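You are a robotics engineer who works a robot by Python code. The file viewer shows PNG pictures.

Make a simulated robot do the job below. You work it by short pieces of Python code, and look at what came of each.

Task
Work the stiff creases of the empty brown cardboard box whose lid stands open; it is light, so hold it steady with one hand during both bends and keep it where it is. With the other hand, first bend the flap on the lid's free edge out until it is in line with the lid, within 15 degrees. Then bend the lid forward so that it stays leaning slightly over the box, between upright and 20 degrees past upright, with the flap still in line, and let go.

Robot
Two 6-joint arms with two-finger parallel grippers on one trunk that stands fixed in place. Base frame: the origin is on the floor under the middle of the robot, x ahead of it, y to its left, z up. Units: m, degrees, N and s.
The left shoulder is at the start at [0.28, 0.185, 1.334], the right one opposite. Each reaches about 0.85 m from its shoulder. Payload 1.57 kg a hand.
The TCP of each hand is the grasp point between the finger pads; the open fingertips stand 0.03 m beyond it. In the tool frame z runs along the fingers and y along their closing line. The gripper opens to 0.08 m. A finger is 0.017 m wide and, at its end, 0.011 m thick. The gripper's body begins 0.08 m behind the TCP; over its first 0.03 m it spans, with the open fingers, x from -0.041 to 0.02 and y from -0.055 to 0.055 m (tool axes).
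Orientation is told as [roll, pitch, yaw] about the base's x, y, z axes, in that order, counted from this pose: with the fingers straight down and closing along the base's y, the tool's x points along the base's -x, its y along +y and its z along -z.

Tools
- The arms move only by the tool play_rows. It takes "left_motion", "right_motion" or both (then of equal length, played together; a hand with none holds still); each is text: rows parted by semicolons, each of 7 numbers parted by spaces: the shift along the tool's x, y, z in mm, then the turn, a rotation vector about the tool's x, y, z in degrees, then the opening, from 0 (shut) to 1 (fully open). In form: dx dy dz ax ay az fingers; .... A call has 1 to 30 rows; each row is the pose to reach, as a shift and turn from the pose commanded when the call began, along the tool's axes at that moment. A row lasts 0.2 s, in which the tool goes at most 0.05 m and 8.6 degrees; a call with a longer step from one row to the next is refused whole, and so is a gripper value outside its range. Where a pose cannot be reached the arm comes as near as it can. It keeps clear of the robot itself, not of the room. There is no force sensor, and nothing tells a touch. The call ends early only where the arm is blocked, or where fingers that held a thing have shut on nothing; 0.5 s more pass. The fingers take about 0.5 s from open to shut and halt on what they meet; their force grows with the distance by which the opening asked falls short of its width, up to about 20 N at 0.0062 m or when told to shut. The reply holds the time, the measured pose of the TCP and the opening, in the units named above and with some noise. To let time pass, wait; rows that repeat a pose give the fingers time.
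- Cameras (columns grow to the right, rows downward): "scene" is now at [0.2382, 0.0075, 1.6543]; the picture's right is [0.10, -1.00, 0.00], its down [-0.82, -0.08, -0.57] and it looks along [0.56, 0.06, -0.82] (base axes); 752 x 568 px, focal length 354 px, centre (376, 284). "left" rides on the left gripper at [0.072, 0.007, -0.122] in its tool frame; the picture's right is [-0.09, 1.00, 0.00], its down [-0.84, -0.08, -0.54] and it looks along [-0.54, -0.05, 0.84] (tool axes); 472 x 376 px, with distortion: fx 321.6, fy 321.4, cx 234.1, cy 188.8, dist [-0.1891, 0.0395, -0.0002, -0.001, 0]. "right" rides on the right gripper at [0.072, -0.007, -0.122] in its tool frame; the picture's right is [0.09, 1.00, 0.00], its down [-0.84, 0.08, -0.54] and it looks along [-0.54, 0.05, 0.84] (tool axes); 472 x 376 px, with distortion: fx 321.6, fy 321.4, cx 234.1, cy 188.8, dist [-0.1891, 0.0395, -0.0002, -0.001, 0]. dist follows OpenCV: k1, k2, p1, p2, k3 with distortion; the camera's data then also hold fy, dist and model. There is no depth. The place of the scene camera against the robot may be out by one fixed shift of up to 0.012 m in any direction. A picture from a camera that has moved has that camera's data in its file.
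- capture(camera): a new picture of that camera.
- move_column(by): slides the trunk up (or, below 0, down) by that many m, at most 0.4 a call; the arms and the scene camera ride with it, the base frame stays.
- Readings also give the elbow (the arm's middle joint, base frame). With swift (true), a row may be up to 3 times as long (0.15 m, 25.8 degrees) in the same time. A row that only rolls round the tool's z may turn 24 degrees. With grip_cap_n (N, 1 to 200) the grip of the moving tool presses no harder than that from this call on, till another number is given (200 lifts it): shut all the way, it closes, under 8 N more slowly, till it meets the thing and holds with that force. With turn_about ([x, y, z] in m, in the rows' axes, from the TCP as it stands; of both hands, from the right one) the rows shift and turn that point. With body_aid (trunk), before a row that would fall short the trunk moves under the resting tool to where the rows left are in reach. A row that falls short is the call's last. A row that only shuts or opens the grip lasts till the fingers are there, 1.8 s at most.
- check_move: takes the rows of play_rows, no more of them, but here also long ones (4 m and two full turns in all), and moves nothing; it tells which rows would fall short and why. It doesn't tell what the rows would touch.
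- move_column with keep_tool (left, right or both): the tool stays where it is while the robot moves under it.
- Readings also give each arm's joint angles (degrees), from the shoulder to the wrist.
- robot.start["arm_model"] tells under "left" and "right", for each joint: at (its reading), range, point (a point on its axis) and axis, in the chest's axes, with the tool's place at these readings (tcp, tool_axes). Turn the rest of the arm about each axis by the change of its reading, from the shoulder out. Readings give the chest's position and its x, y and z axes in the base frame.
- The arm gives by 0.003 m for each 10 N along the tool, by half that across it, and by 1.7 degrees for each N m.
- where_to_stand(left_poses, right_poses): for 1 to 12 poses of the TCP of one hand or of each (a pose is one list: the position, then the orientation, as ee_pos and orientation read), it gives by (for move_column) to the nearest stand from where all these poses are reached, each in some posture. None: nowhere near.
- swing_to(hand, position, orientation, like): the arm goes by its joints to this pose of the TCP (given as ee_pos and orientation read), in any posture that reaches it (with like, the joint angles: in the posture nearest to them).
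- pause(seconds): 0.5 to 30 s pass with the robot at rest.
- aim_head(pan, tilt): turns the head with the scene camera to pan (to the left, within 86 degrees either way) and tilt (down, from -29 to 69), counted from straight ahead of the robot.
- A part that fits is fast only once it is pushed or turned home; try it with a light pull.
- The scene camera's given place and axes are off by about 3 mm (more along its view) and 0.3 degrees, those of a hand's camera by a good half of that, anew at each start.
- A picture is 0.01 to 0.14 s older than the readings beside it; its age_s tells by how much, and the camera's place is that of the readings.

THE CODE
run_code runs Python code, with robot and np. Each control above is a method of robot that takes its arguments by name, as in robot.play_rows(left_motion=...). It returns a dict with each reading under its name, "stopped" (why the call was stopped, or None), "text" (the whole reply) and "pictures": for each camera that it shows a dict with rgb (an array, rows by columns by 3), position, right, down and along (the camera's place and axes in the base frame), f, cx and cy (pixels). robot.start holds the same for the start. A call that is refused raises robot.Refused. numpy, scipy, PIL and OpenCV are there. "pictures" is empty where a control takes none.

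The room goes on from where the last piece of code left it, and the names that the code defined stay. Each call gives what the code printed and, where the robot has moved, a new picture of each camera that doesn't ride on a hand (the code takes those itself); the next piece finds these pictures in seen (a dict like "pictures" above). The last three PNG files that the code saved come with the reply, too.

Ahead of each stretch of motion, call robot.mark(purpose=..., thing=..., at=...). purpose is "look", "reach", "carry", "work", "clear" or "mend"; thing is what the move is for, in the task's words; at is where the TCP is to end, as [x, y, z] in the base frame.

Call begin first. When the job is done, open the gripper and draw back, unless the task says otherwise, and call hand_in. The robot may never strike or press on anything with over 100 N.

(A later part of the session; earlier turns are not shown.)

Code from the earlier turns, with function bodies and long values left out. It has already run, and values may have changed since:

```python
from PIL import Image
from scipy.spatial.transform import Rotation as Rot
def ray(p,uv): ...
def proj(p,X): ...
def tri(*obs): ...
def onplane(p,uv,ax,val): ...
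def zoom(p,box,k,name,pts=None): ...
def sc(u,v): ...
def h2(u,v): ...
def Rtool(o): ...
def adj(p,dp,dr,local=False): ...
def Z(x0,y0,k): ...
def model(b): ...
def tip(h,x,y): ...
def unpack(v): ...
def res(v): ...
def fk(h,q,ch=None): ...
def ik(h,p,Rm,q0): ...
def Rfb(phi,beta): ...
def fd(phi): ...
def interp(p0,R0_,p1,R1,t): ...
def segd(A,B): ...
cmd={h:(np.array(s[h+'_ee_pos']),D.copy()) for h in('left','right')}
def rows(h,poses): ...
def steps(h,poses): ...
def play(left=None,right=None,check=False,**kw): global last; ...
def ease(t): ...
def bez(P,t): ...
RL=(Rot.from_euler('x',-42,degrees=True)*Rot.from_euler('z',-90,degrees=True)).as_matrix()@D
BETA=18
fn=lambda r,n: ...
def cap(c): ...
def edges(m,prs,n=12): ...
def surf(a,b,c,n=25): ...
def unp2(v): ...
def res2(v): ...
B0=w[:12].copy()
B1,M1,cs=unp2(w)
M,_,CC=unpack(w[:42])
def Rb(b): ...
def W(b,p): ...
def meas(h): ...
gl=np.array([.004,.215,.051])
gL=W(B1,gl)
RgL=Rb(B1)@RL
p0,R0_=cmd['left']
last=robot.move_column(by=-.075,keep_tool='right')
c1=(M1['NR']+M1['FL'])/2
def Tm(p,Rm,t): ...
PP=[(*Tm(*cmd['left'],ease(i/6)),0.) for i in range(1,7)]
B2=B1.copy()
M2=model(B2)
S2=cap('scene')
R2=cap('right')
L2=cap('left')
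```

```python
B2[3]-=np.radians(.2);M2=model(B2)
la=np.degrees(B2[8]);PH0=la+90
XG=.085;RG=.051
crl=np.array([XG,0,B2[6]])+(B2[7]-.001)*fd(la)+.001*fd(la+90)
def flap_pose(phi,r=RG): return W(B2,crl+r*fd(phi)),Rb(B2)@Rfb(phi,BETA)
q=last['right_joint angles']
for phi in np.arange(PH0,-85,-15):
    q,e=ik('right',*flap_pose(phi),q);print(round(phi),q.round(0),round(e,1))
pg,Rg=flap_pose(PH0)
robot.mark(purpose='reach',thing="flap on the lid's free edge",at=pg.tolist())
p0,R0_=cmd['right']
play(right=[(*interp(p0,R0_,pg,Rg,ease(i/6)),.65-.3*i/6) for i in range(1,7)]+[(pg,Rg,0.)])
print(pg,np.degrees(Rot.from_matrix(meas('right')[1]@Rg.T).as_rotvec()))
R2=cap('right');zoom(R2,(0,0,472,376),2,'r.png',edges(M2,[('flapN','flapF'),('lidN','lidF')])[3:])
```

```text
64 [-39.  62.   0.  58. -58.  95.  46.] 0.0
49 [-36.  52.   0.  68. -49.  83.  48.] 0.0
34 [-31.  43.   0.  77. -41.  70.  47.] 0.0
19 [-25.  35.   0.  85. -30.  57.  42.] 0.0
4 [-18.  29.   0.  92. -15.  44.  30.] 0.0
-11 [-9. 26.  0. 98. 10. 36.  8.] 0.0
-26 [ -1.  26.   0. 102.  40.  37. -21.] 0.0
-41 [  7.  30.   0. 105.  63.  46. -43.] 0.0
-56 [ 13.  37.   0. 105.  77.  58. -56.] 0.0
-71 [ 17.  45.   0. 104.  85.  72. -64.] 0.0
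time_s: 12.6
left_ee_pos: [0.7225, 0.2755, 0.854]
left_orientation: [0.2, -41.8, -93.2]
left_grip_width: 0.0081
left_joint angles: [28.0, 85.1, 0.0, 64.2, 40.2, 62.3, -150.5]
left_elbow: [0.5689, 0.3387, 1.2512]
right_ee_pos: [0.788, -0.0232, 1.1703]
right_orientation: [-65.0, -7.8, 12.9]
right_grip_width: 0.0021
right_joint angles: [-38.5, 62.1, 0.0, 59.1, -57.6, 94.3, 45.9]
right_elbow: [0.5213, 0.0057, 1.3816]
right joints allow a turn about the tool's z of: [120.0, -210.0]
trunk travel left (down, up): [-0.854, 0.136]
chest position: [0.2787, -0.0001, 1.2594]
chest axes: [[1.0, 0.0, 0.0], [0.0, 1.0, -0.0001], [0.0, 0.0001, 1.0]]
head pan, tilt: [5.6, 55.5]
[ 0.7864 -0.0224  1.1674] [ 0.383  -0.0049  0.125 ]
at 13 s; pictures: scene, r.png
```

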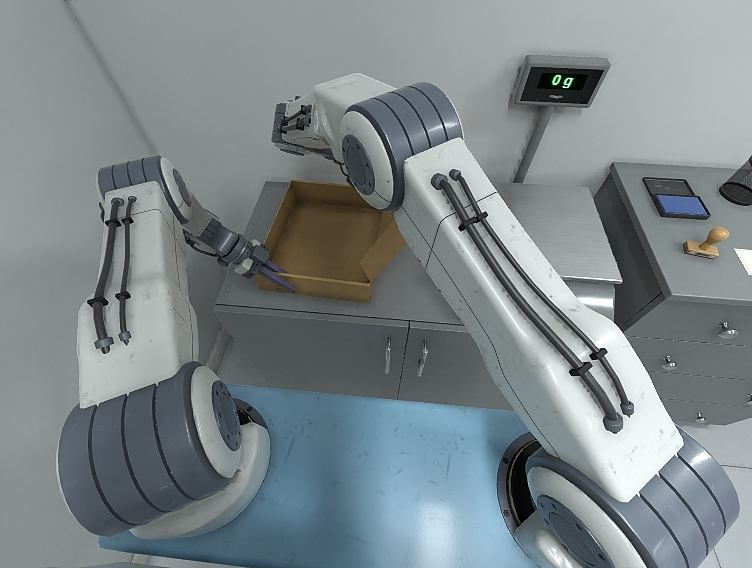

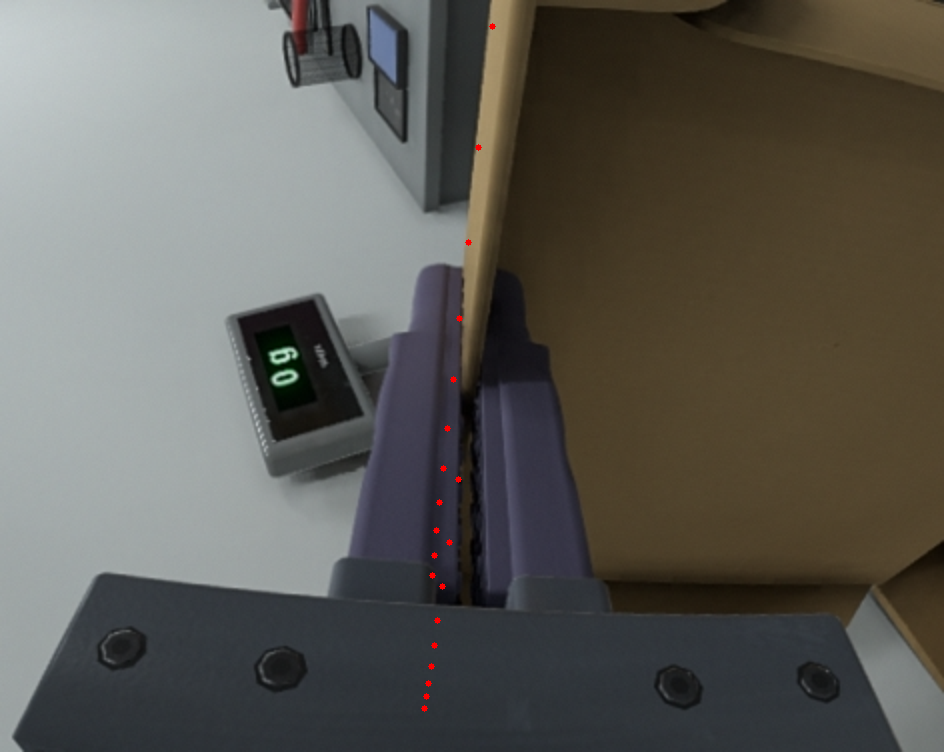

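```python
PH1=la-22
PP=[(*flap_pose(PH0+(PH1-PH0)*ease(i/24)),0.) for i in range(1,25)]
robot.mark(purpose='work',thing="flap on the lid's free edge: bend it out in line with the lid",at=PP[-1][0].tolist())
play(right=PP)
print(PP[-1][0],np.degrees(Rot.from_matrix(meas('right')[1]@PP[-1][1].T).as_rotvec()))
def show(lid,flap):
    global S2,R2,L2,M2
    b=B2.copy();b[8]=np.radians(lid);b[10]=np.radians(flap);M2=model(b)
    S2=cap('scene');R2=cap('right');L2=cap('left')
    zoom(R2,(0,0,472,376),2,'r.png',edges(M2,[('flapN','flapF'),('lidN','lidF')])[2:])
    zoom(S2,(230,50,550,330),4,'a.png',np.array(list(M2.values())))
    zoom(L2,(0,0,472,376),2,'l.png',edges(M2,[('NR','NL'),('NRb','NLb'),('NR','FR')]))
show(la,-22)
```

```text
time_s: 18.0
left_ee_pos: [0.722, 0.2764, 0.8531]
left_orientation: [0.1, -41.9, -93.0]
left_grip_width: 0.0081
left_joint angles: [28.2, 85.1, 0.0, 64.0, 40.1, 62.5, -150.5]
left_elbow: [0.5697, 0.338, 1.2512]
right_ee_pos: [0.7843, -0.1111, 1.183]
right_orientation: [47.1, -12.6, -17.1]
right_grip_width: 0.0046
right_joint angles: [10.0, 32.0, 0.0, 104.8, 68.5, 49.8, -48.7]
right_elbow: [0.4767, -0.2196, 1.5194]
right joints allow a turn about the tool's z of: [220.0, -120.0]
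trunk travel left (down, up): [-0.854, 0.136]
chest position: [0.2786, -0.0003, 1.2594]
chest axes: [[1.0, 0.0, 0.0001], [0.0, 1.0, 0.0001], [-0.0001, -0.0001, 1.0]]
head pan, tilt: [5.6, 55.5]
[ 0.7813 -0.1059  1.1795] [-2.0995  0.0127 -0.5298]
at 18 s; pictures: scene, r.png, a.png, l.png
```

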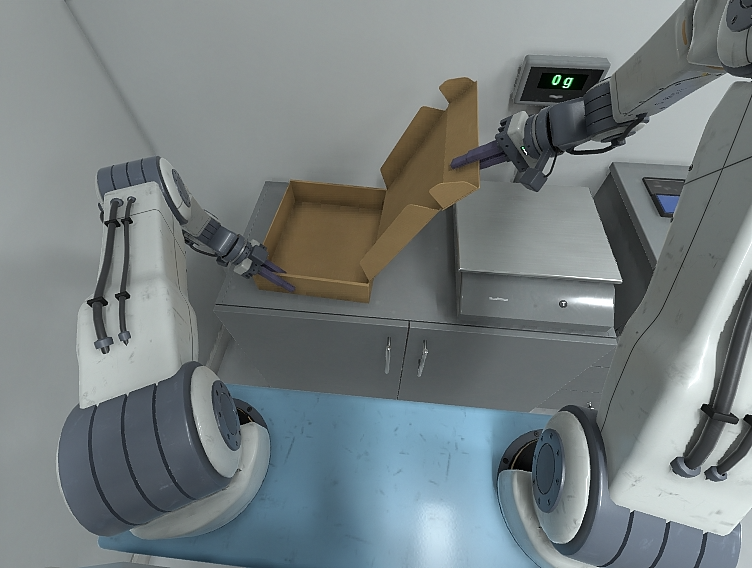

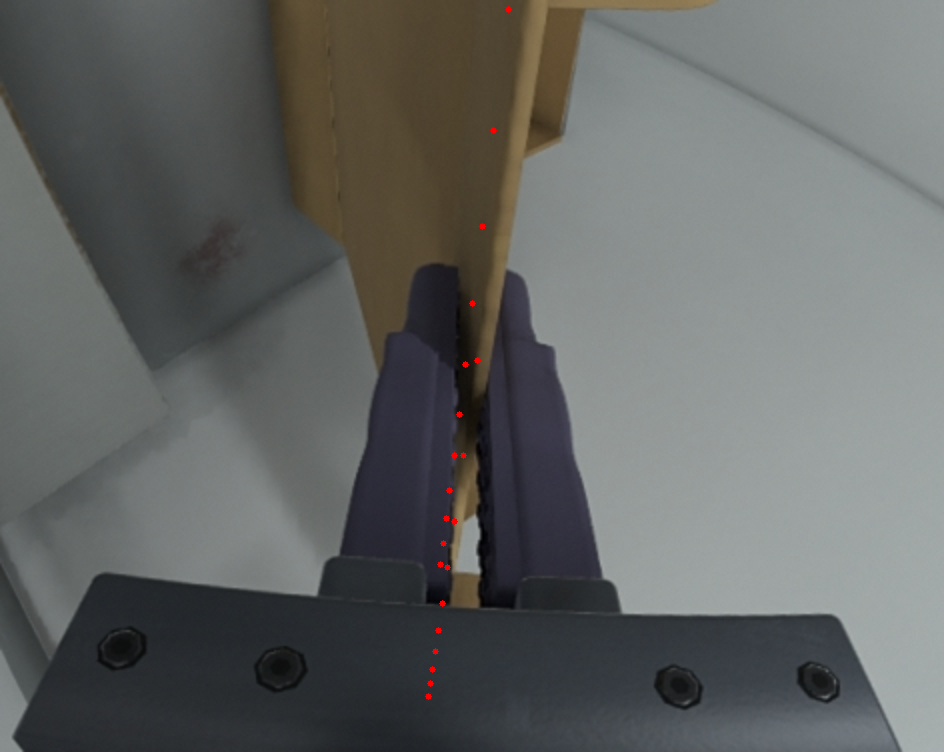

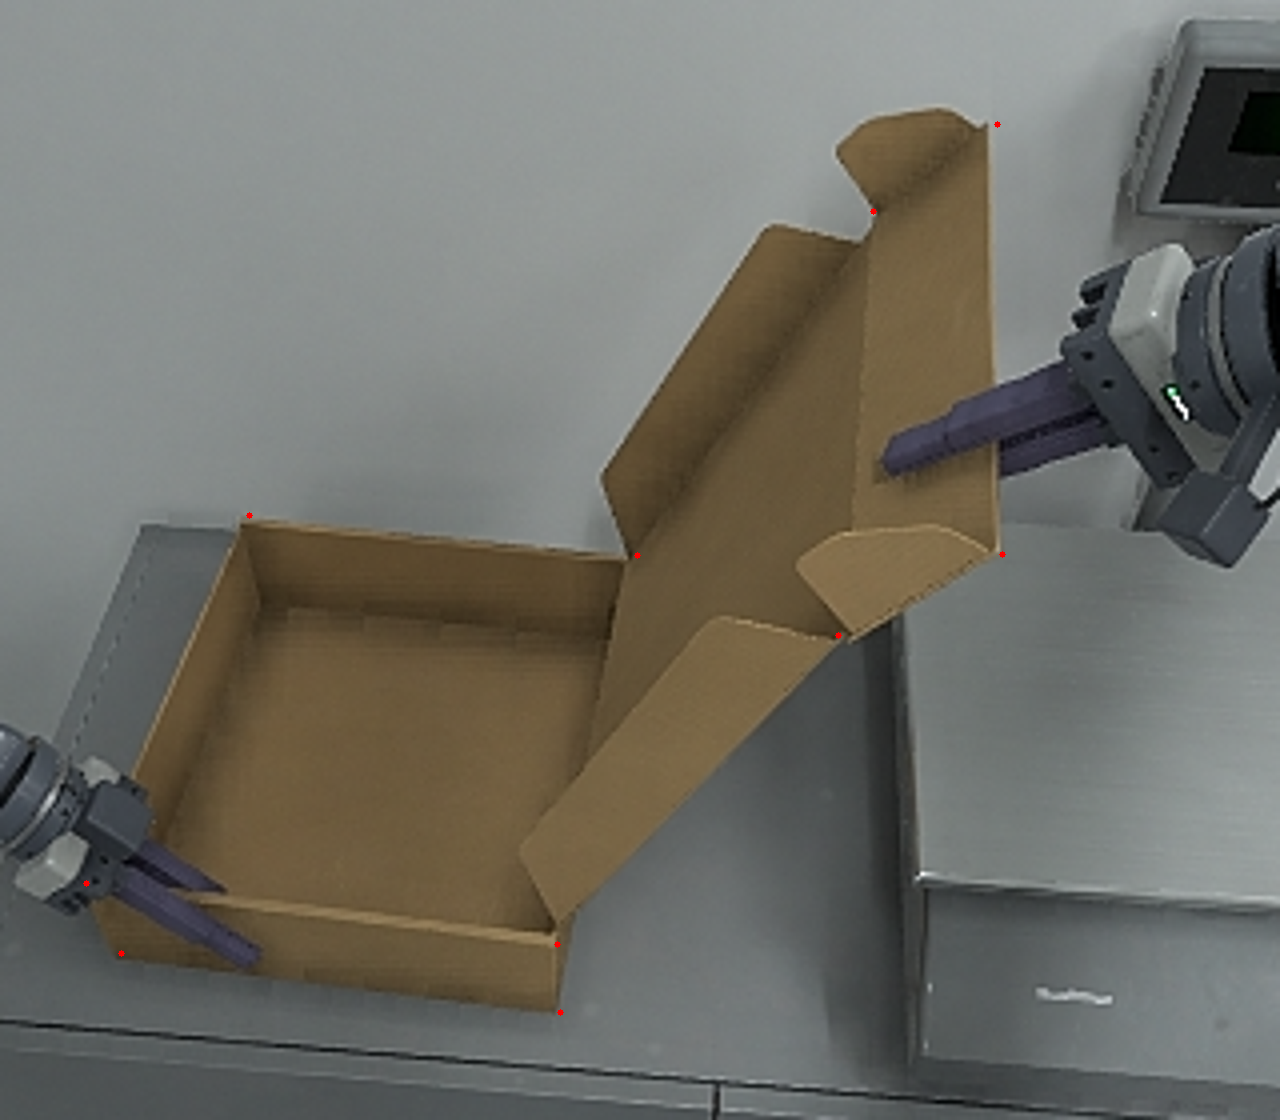

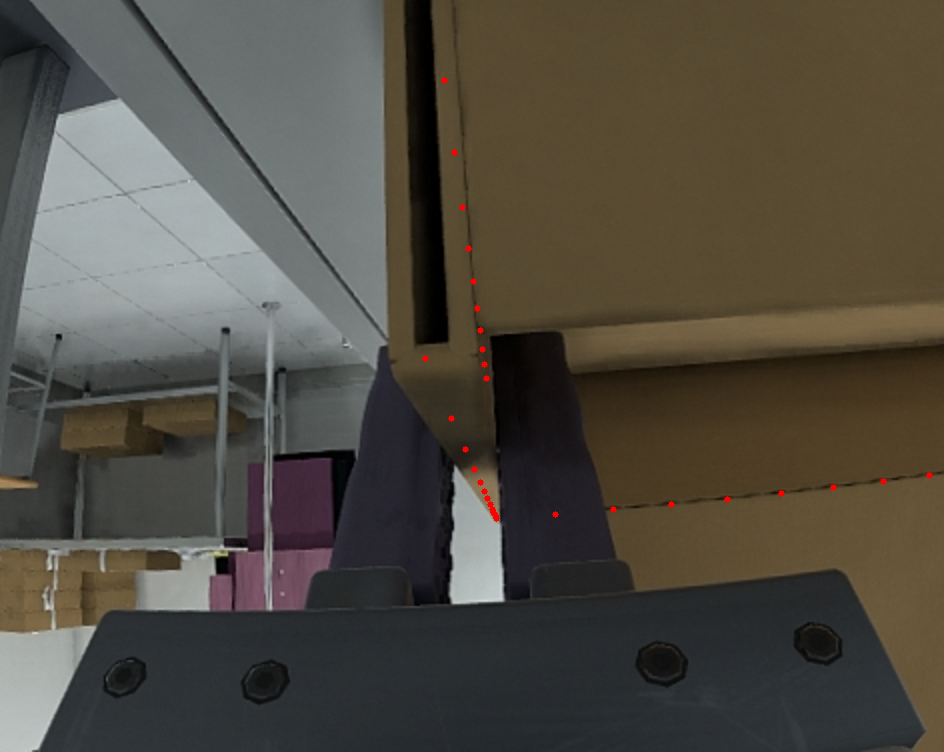

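```python
robot.mark(purpose='clear',thing="flap on the lid's free edge: let it spring back",at=cmd['right'][0].tolist())
play(right=[(*cmd['right'],g) for g in (.3,.9)])
show(la,0)
```

```text
time_s: 19.2
left_ee_pos: [0.7225, 0.2751, 0.8545]
left_orientation: [0.1, -41.9, -93.2]
left_grip_width: 0.0081
left_joint angles: [28.1, 85.0, 0.0, 64.3, 40.2, 62.4, -150.5]
left_elbow: [0.5723, 0.3387, 1.2553]
right_ee_pos: [0.7814, -0.1077, 1.1791]
right_orientation: [49.2, -12.0, -17.1]
right_grip_width: 0.0717
right_joint angles: [10.1, 33.0, 0.0, 105.2, 70.6, 51.1, -50.6]
right_elbow: [0.4826, -0.2223, 1.5177]
right joints allow a turn about the tool's z of: [220.0, -120.0]
trunk travel left (down, up): [-0.854, 0.136]
chest position: [0.2788, -0.0002, 1.2593]
chest axes: [[1.0, 0.0, -0.0001], [0.0, 1.0, 0.0], [0.0001, 0.0, 1.0]]
head pan, tilt: [5.6, 55.5]
at 19 s; pictures: scene, r.png, a.png, l.png
```

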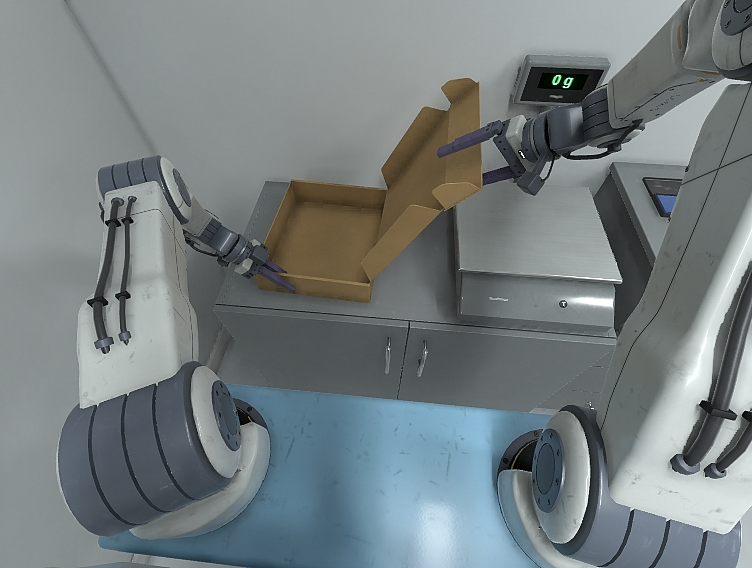

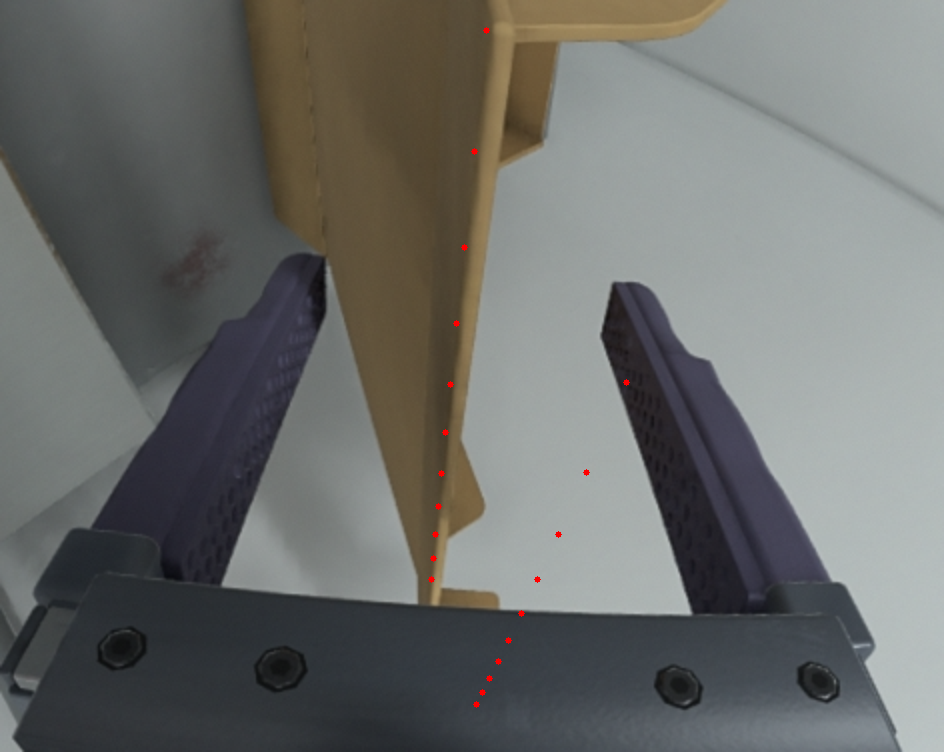

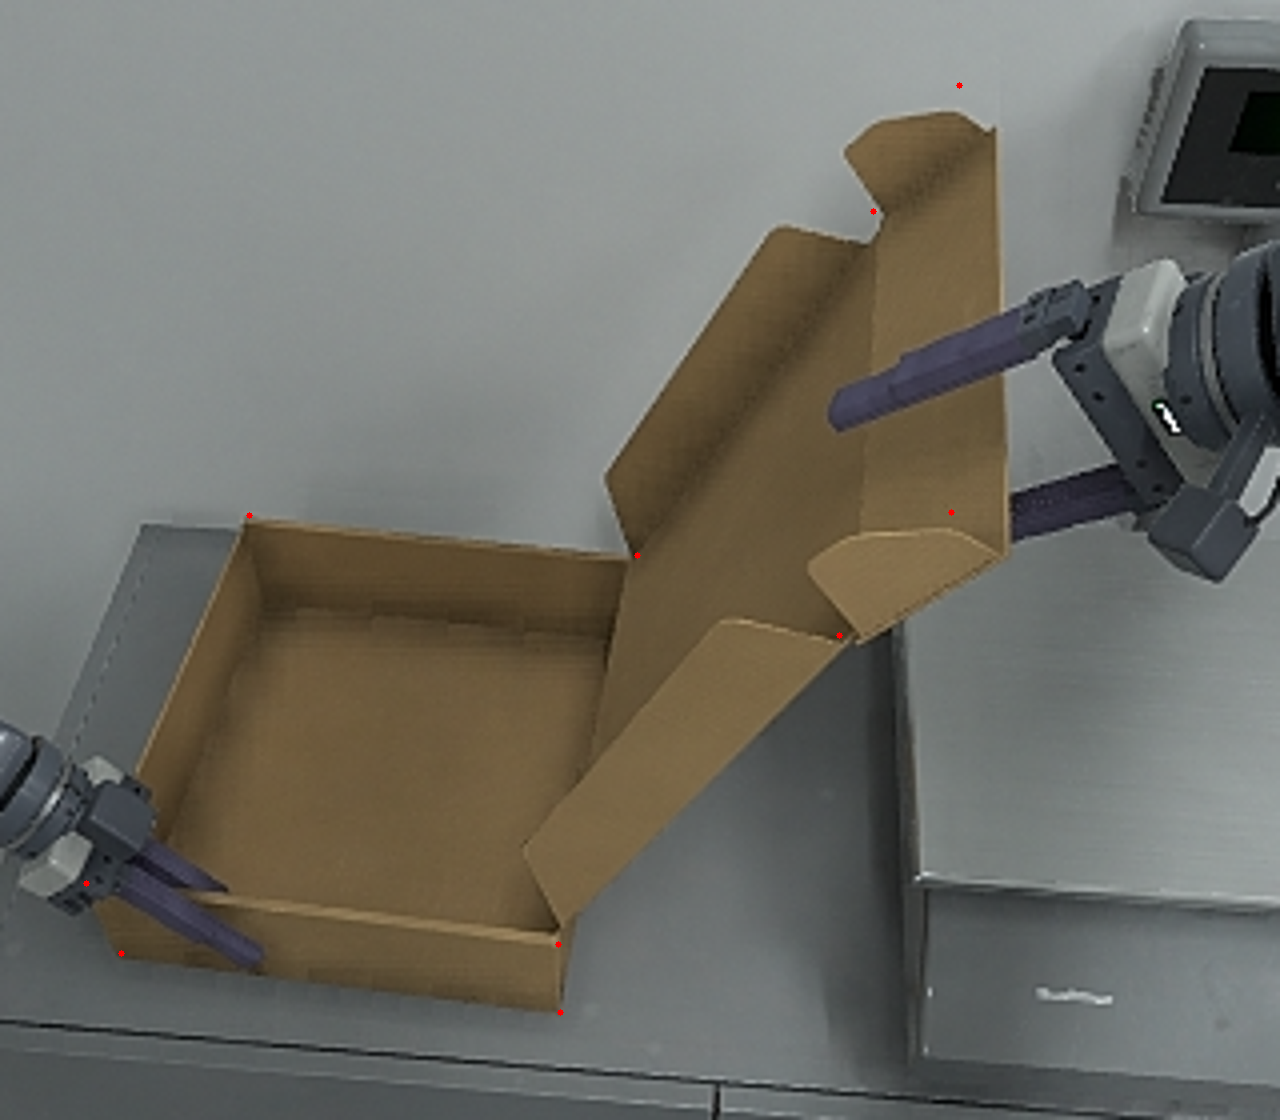

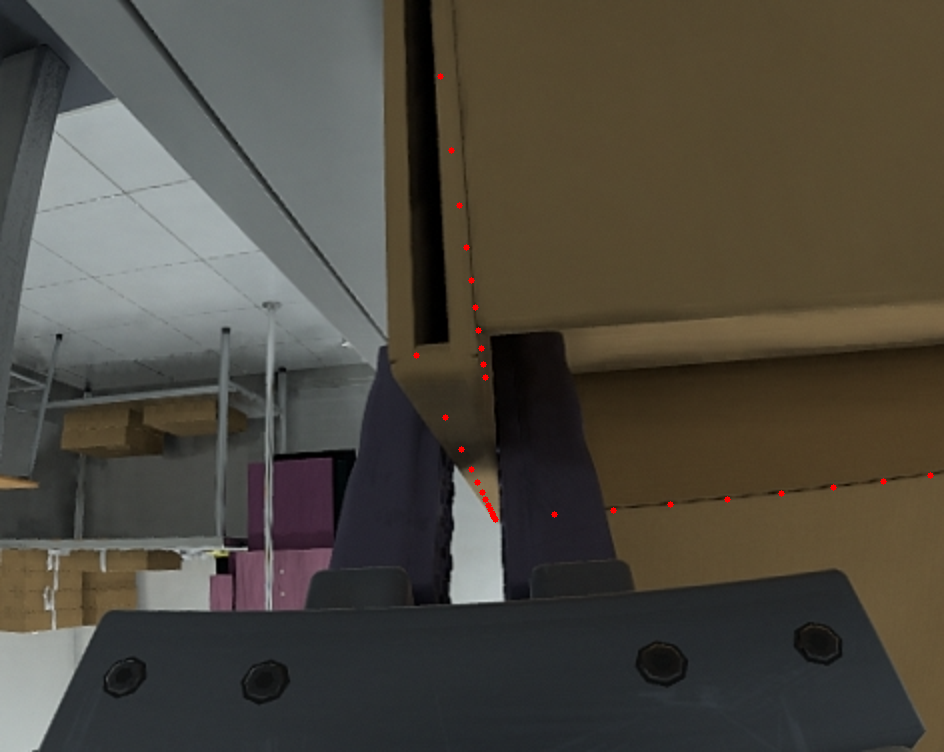

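```python
z3=Z(230,50,4)
def loc(X,b=None):
    b=B2 if b is None else b
    return Rb(b).T@(X-b[:3])-[0,0,b[6]]
def onx(p,uv,x,b=None):
    b=B2 if b is None else b
    o,d=ray(p,uv);o=loc(o,b);d=Rb(b).T@d;return o+d*(x-o[0])/d[0]
ang=lambda v:np.degrees(np.arctan2(v[1],v[2]))
for k in('sideN','sideF'): print(k,loc(M[k],B0),ang(loc(M[k],B0))-np.degrees(B0[8]))
tipN=tri((S2,z3(1009,554)),(R2,h2(503,30)));print(tipN,loc(tipN[0]))
for n,uv,x in(('flapN',z3(1009,554),.001),('baseN',z3(860,643),.001),('flapF',z3(996,127),.345),('baseF',z3(882,216),.345)):
    X=onx(S2,uv,x);print(n,X,ang(X),np.linalg.norm(X[1:]))
a=R2['rgb'][0:310,110:290].astype(float);a=np.clip((a-40)*2.2,0,255).astype(np.uint8)
Image.fromarray(a).resize((720,1240),Image.BICUBIC).save('r.png')
```

```text
sideN [0.0094 0.0246 0.0759] 42.20044955425464
sideF [0.3333 0.0241 0.0749] 42.10748962841295
(array([ 0.6963, -0.1239,  1.1982]), [array([-0. , -0.2]), array([-0.9, -1.1])]) [ 0.0013 -0.1875  0.3179]
flapN [ 0.001  -0.1875  0.3177] -30.548746508461505 0.36895683051087885
baseN [ 0.001  -0.1373  0.2623] -27.631895952860773 0.29609472995892433
flapF [ 0.345  -0.1846  0.316 ] -30.28565333678407 0.3659556940169639
baseF [ 0.345  -0.133   0.2635] -26.778374651846633 0.2952000696786437
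at 19 s; pictures: r.png
```

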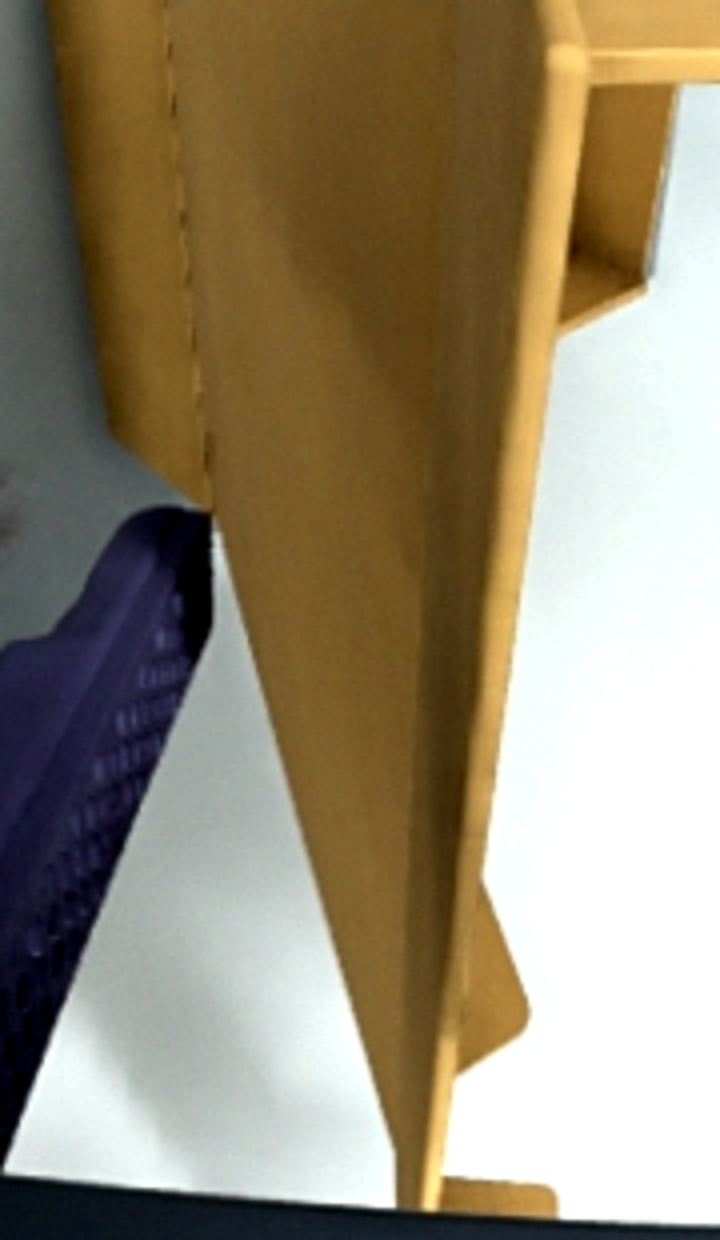

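```python
def on_circle(p,uv,c,r):
    o,d=ray(p,uv);o=loc(o)[1:]-c;d=(Rb(B2).T@d)[1:];d/=np.linalg.norm(d)
    b=o@d;t=-b-np.sqrt(b*b-o@o+r*r);return c+o+t*d
z4=Z(110,0,4)
c_=on_circle(R2,z4(428,480),np.zeros(2),.2945);t_=on_circle(R2,z4(505,480),c_,.075)
print(c_,t_,np.degrees(np.arctan2(*c_)),np.degrees(np.arctan2(*(t_-c_))))
la=-26.6
crl=np.array([XG,0,B2[6]])+(B2[7]-.001)*fd(la)+.001*fd(la+90)
pg,Rg=flap_pose(-43.3);p0,R0_=cmd['right']
PH2=la+3.5
PP=[(*interp(p0,R0_,pg,Rg,t),g) for t,g in((.5,.6),(1,.3),(1,0.))]+[(*flap_pose(-43.3+(PH2+43.3)*ease(i/7)),0.) for i in range(1,8)]
robot.mark(purpose='work',thing="flap on the lid's free edge: turn it back into line",at=PP[-1][0].tolist())
play(right=PP)
print(PP[-1][0],np.degrees(Rot.from_matrix(meas('right')[1]@PP[-1][1].T).as_rotvec()))
show(la,0)
```

```text
[-0.1361  0.2612] [-0.1866  0.3166] -27.524028008302007 -42.341631790329274
time_s: 22.3
left_ee_pos: [0.7224, 0.275, 0.8545]
left_orientation: [0.1, -41.9, -93.3]
left_grip_width: 0.0081
left_joint angles: [28.0, 85.1, 0.0, 64.2, 40.1, 62.4, -150.5]
left_elbow: [0.5723, 0.3387, 1.2553]
right_ee_pos: [0.7821, -0.0949, 1.1898]
right_orientation: [24.2, -16.9, -10.9]
right_grip_width: 0.0024
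right_joint angles: [-1.7, 26.2, 0.0, 102.3, 36.2, 35.5, -18.0]
right_elbow: [0.4568, -0.179, 1.5383]
right joints allow a turn about the tool's z of: [190.0, -150.0]
trunk travel left (down, up): [-0.854, 0.136]
chest position: [0.2788, -0.0002, 1.2593]
chest axes: [[1.0, 0.0, -0.0001], [0.0, 1.0, 0.0], [0.0001, 0.0, 1.0]]
head pan, tilt: [5.6, 55.5]
[ 0.7821 -0.0922  1.1902] [-0.0308 -0.3877 -0.1334]
at 22 s; pictures: scene, r.png, a.png, l.png
```

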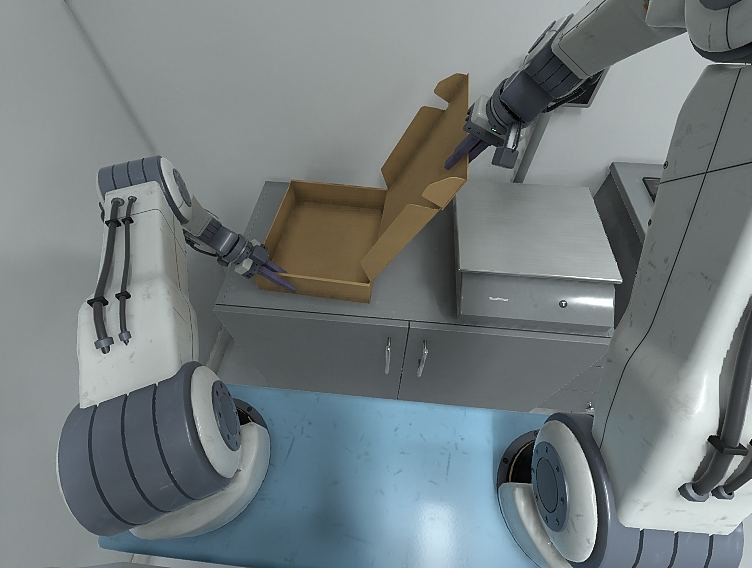

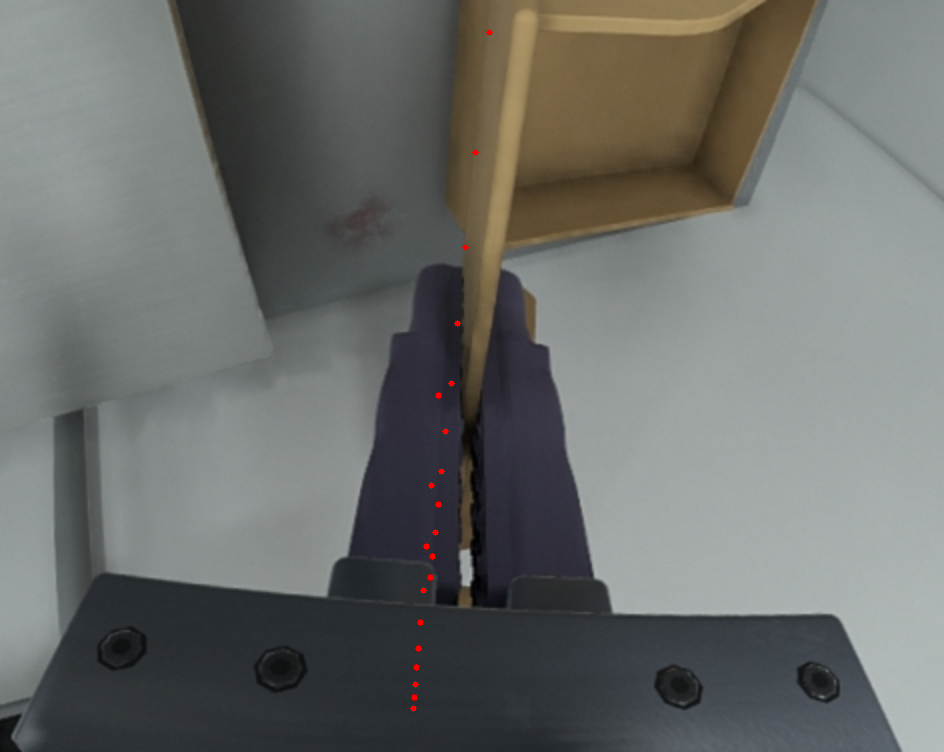

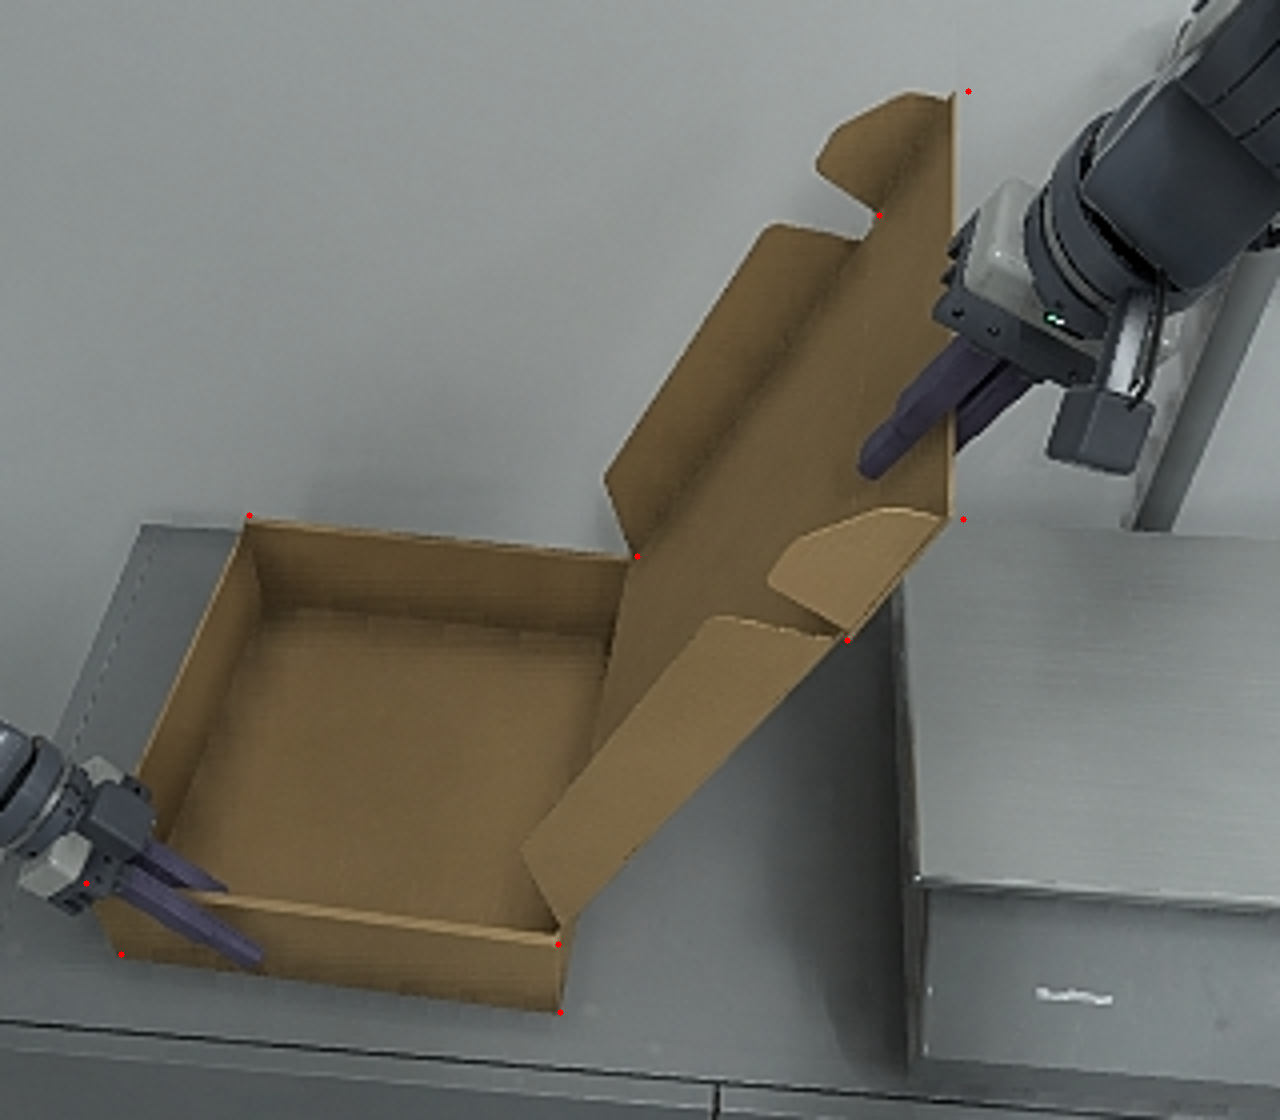

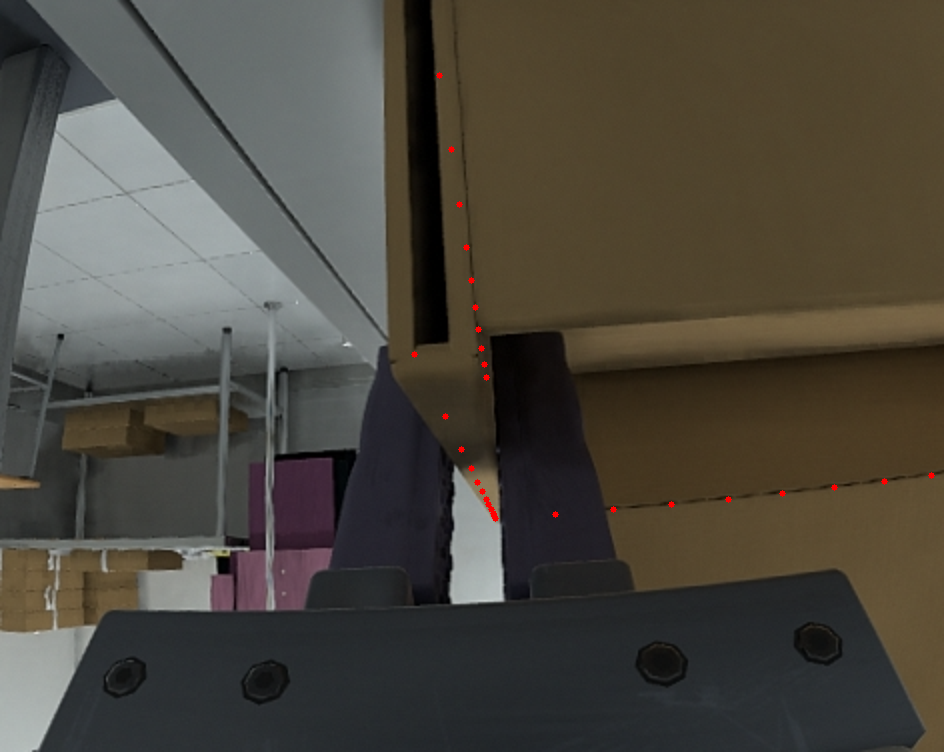

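```python
cmd['right']=meas('right');p0,R0_=cmd['right']
ax=Rb(B2)[:,0];hp=W(B2,[0,.001,B2[6]]);cp=W(B2,crl)
def lid_pose(t,tot=37.5,rel=-1.5):
    Rf=Rot.from_rotvec(-ax*np.radians(rel*t)).as_matrix();Rh=Rot.from_rotvec(-ax*np.radians(tot*t)).as_matrix()
    return hp+Rh@(cp+Rf@(p0-cp)-hp),Rh@Rf@R0_
PP=[(*lid_pose(ease(i/16)),0.) for i in range(1,17)]
q=last['right_joint angles'];A=fk('left',last['left_joint angles'])[2]
for p,Rm,g in PP[1::2]:
    q,e=ik('right',p,Rm,q);print(q.round(0),round(e,1),segd(A,fk('right',q)[2]).round(2))
chk=play(right=PP,check=True);print(chk)
if chk.startswith('every row'):
    robot.mark(purpose='work',thing='lid: bend it forward to lean slightly over the box',at=PP[-1][0].tolist())
    play(right=PP)
    print(PP[-1][0],np.degrees(Rot.from_matrix(meas('right')[1]@PP[-1][1].T).as_rotvec()))
    show(11,1.5)
```

```text
[ -3.  26.   0. 101.  33.  35. -14.] 0.0 0.37
[-8. 25.  0. 99. 22. 36. -2.] 0.0 0.37
[-15.  26.   0.  93.   8.  39.  15.] 0.0 0.37
[-23.  30.   0.  85.  -5.  46.  30.] 0.0 0.36
[-30.  36.   0.  74. -14.  56.  39.] 0.0 0.35
[-35.  43.   0.  61. -19.  66.  43.] 0.0 0.31
[-38.  50.   0.  50. -21.  74.  44.] 0.0 0.29
[-39.  52.   0.  45. -22.  78.  44.] 0.0 0.28
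every row is in reach
time_s: 26.0
left_ee_pos: [0.7225, 0.2748, 0.8541]
left_orientation: [0.0, -41.6, -93.1]
left_grip_width: 0.0081
left_joint angles: [27.9, 84.8, 0.0, 64.4, 40.0, 62.1, -150.2]
left_elbow: [0.5715, 0.3391, 1.2553]
right_ee_pos: [0.7957, 0.1272, 1.2202]
right_orientation: [-13.4, -17.3, 0.7]
right_grip_width: 0.0024
right_joint angles: [-38.9, 53.5, 0.0, 43.1, -21.5, 79.1, 43.5]
right_elbow: [0.5014, -0.0052, 1.4286]
right joints allow a turn about the tool's z of: [120.0, -210.0]
trunk travel left (down, up): [-0.854, 0.136]
chest position: [0.2788, -0.0001, 1.2593]
chest axes: [[1.0, 0.0, -0.0001], [0.0, 1.0, -0.0001], [0.0001, 0.0001, 1.0]]
head pan, tilt: [5.6, 55.5]
[0.7954 0.1237 1.22  ] [ 0.1614  0.6243 -0.0381]
at 26 s; pictures: scene, r.png, a.png, l.png
```

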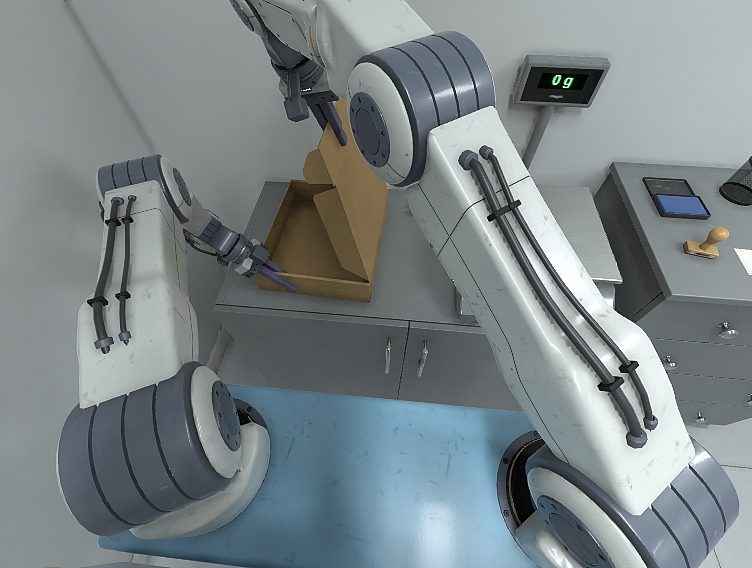

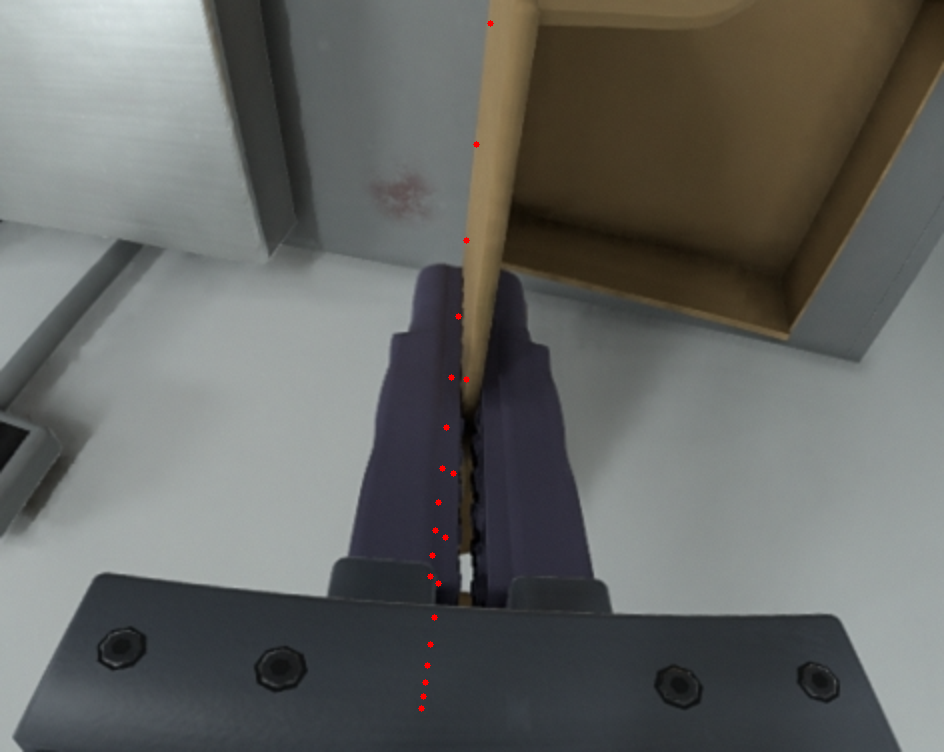

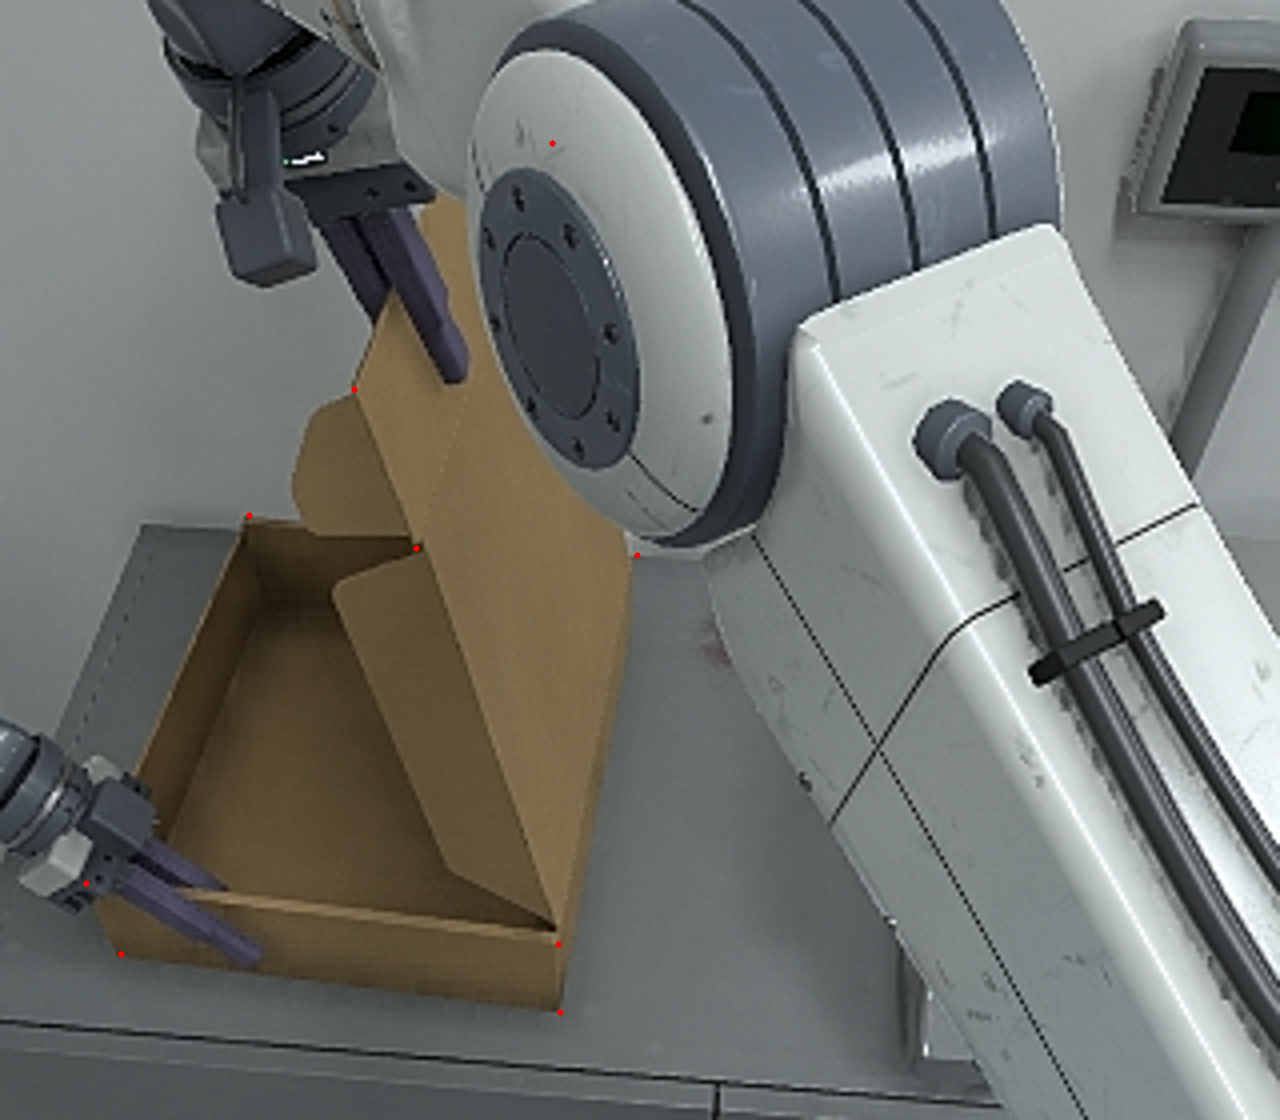

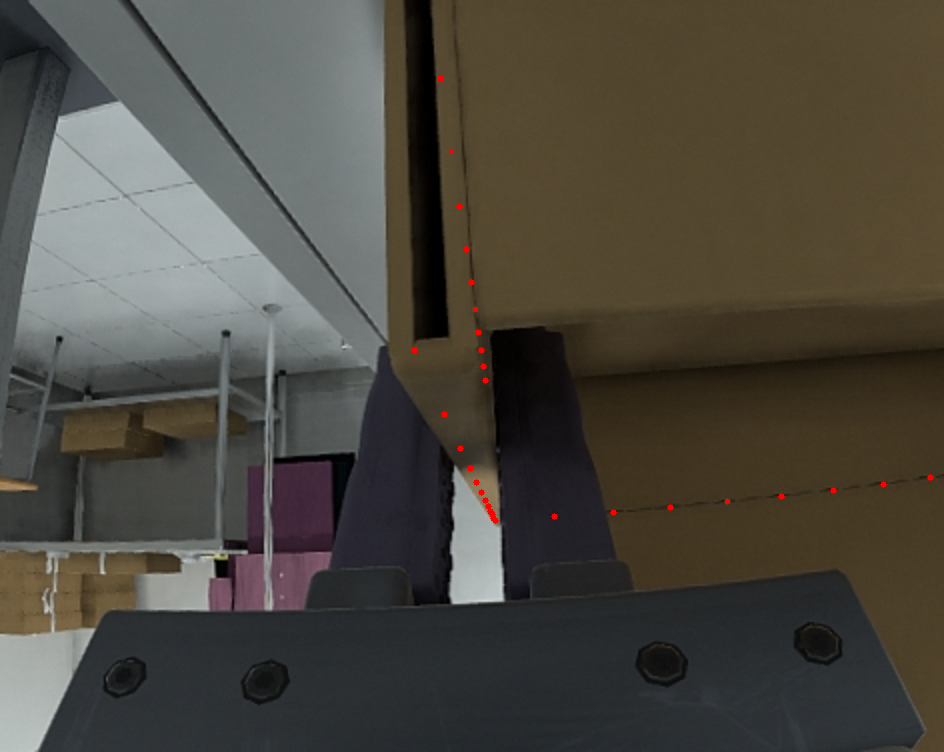

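```python
robot.mark(purpose='clear',thing='flap and lid: let go',at=cmd['right'][0].tolist())
play(right=[(*cmd['right'],1.)])
show(11,1.5)
```

```text
time_s: 26.8
left_ee_pos: [0.7218, 0.2756, 0.8533]
left_orientation: [0.0, -41.4, -93.1]
left_grip_width: 0.0081
left_joint angles: [27.9, 84.7, 0.0, 64.8, 40.1, 61.7, -150.4]
left_elbow: [0.5734, 0.3387, 1.2566]
right_ee_pos: [0.7957, 0.1264, 1.2211]
right_orientation: [-13.4, -17.6, 0.8]
right_grip_width: 0.0799
right_joint angles: [-38.9, 53.0, 0.0, 44.0, -21.8, 78.4, 43.8]
right_elbow: [0.5018, -0.0065, 1.4319]
right joints allow a turn about the tool's z of: [120.0, -210.0]
trunk travel left (down, up): [-0.854, 0.136]
chest position: [0.2788, -0.0001, 1.2593]
chest axes: [[1.0, 0.0001, -0.0001], [-0.0001, 1.0, -0.0001], [0.0001, 0.0001, 1.0]]
head pan, tilt: [5.6, 55.5]
at 27 s; pictures: scene, r.png, a.png, l.png
```

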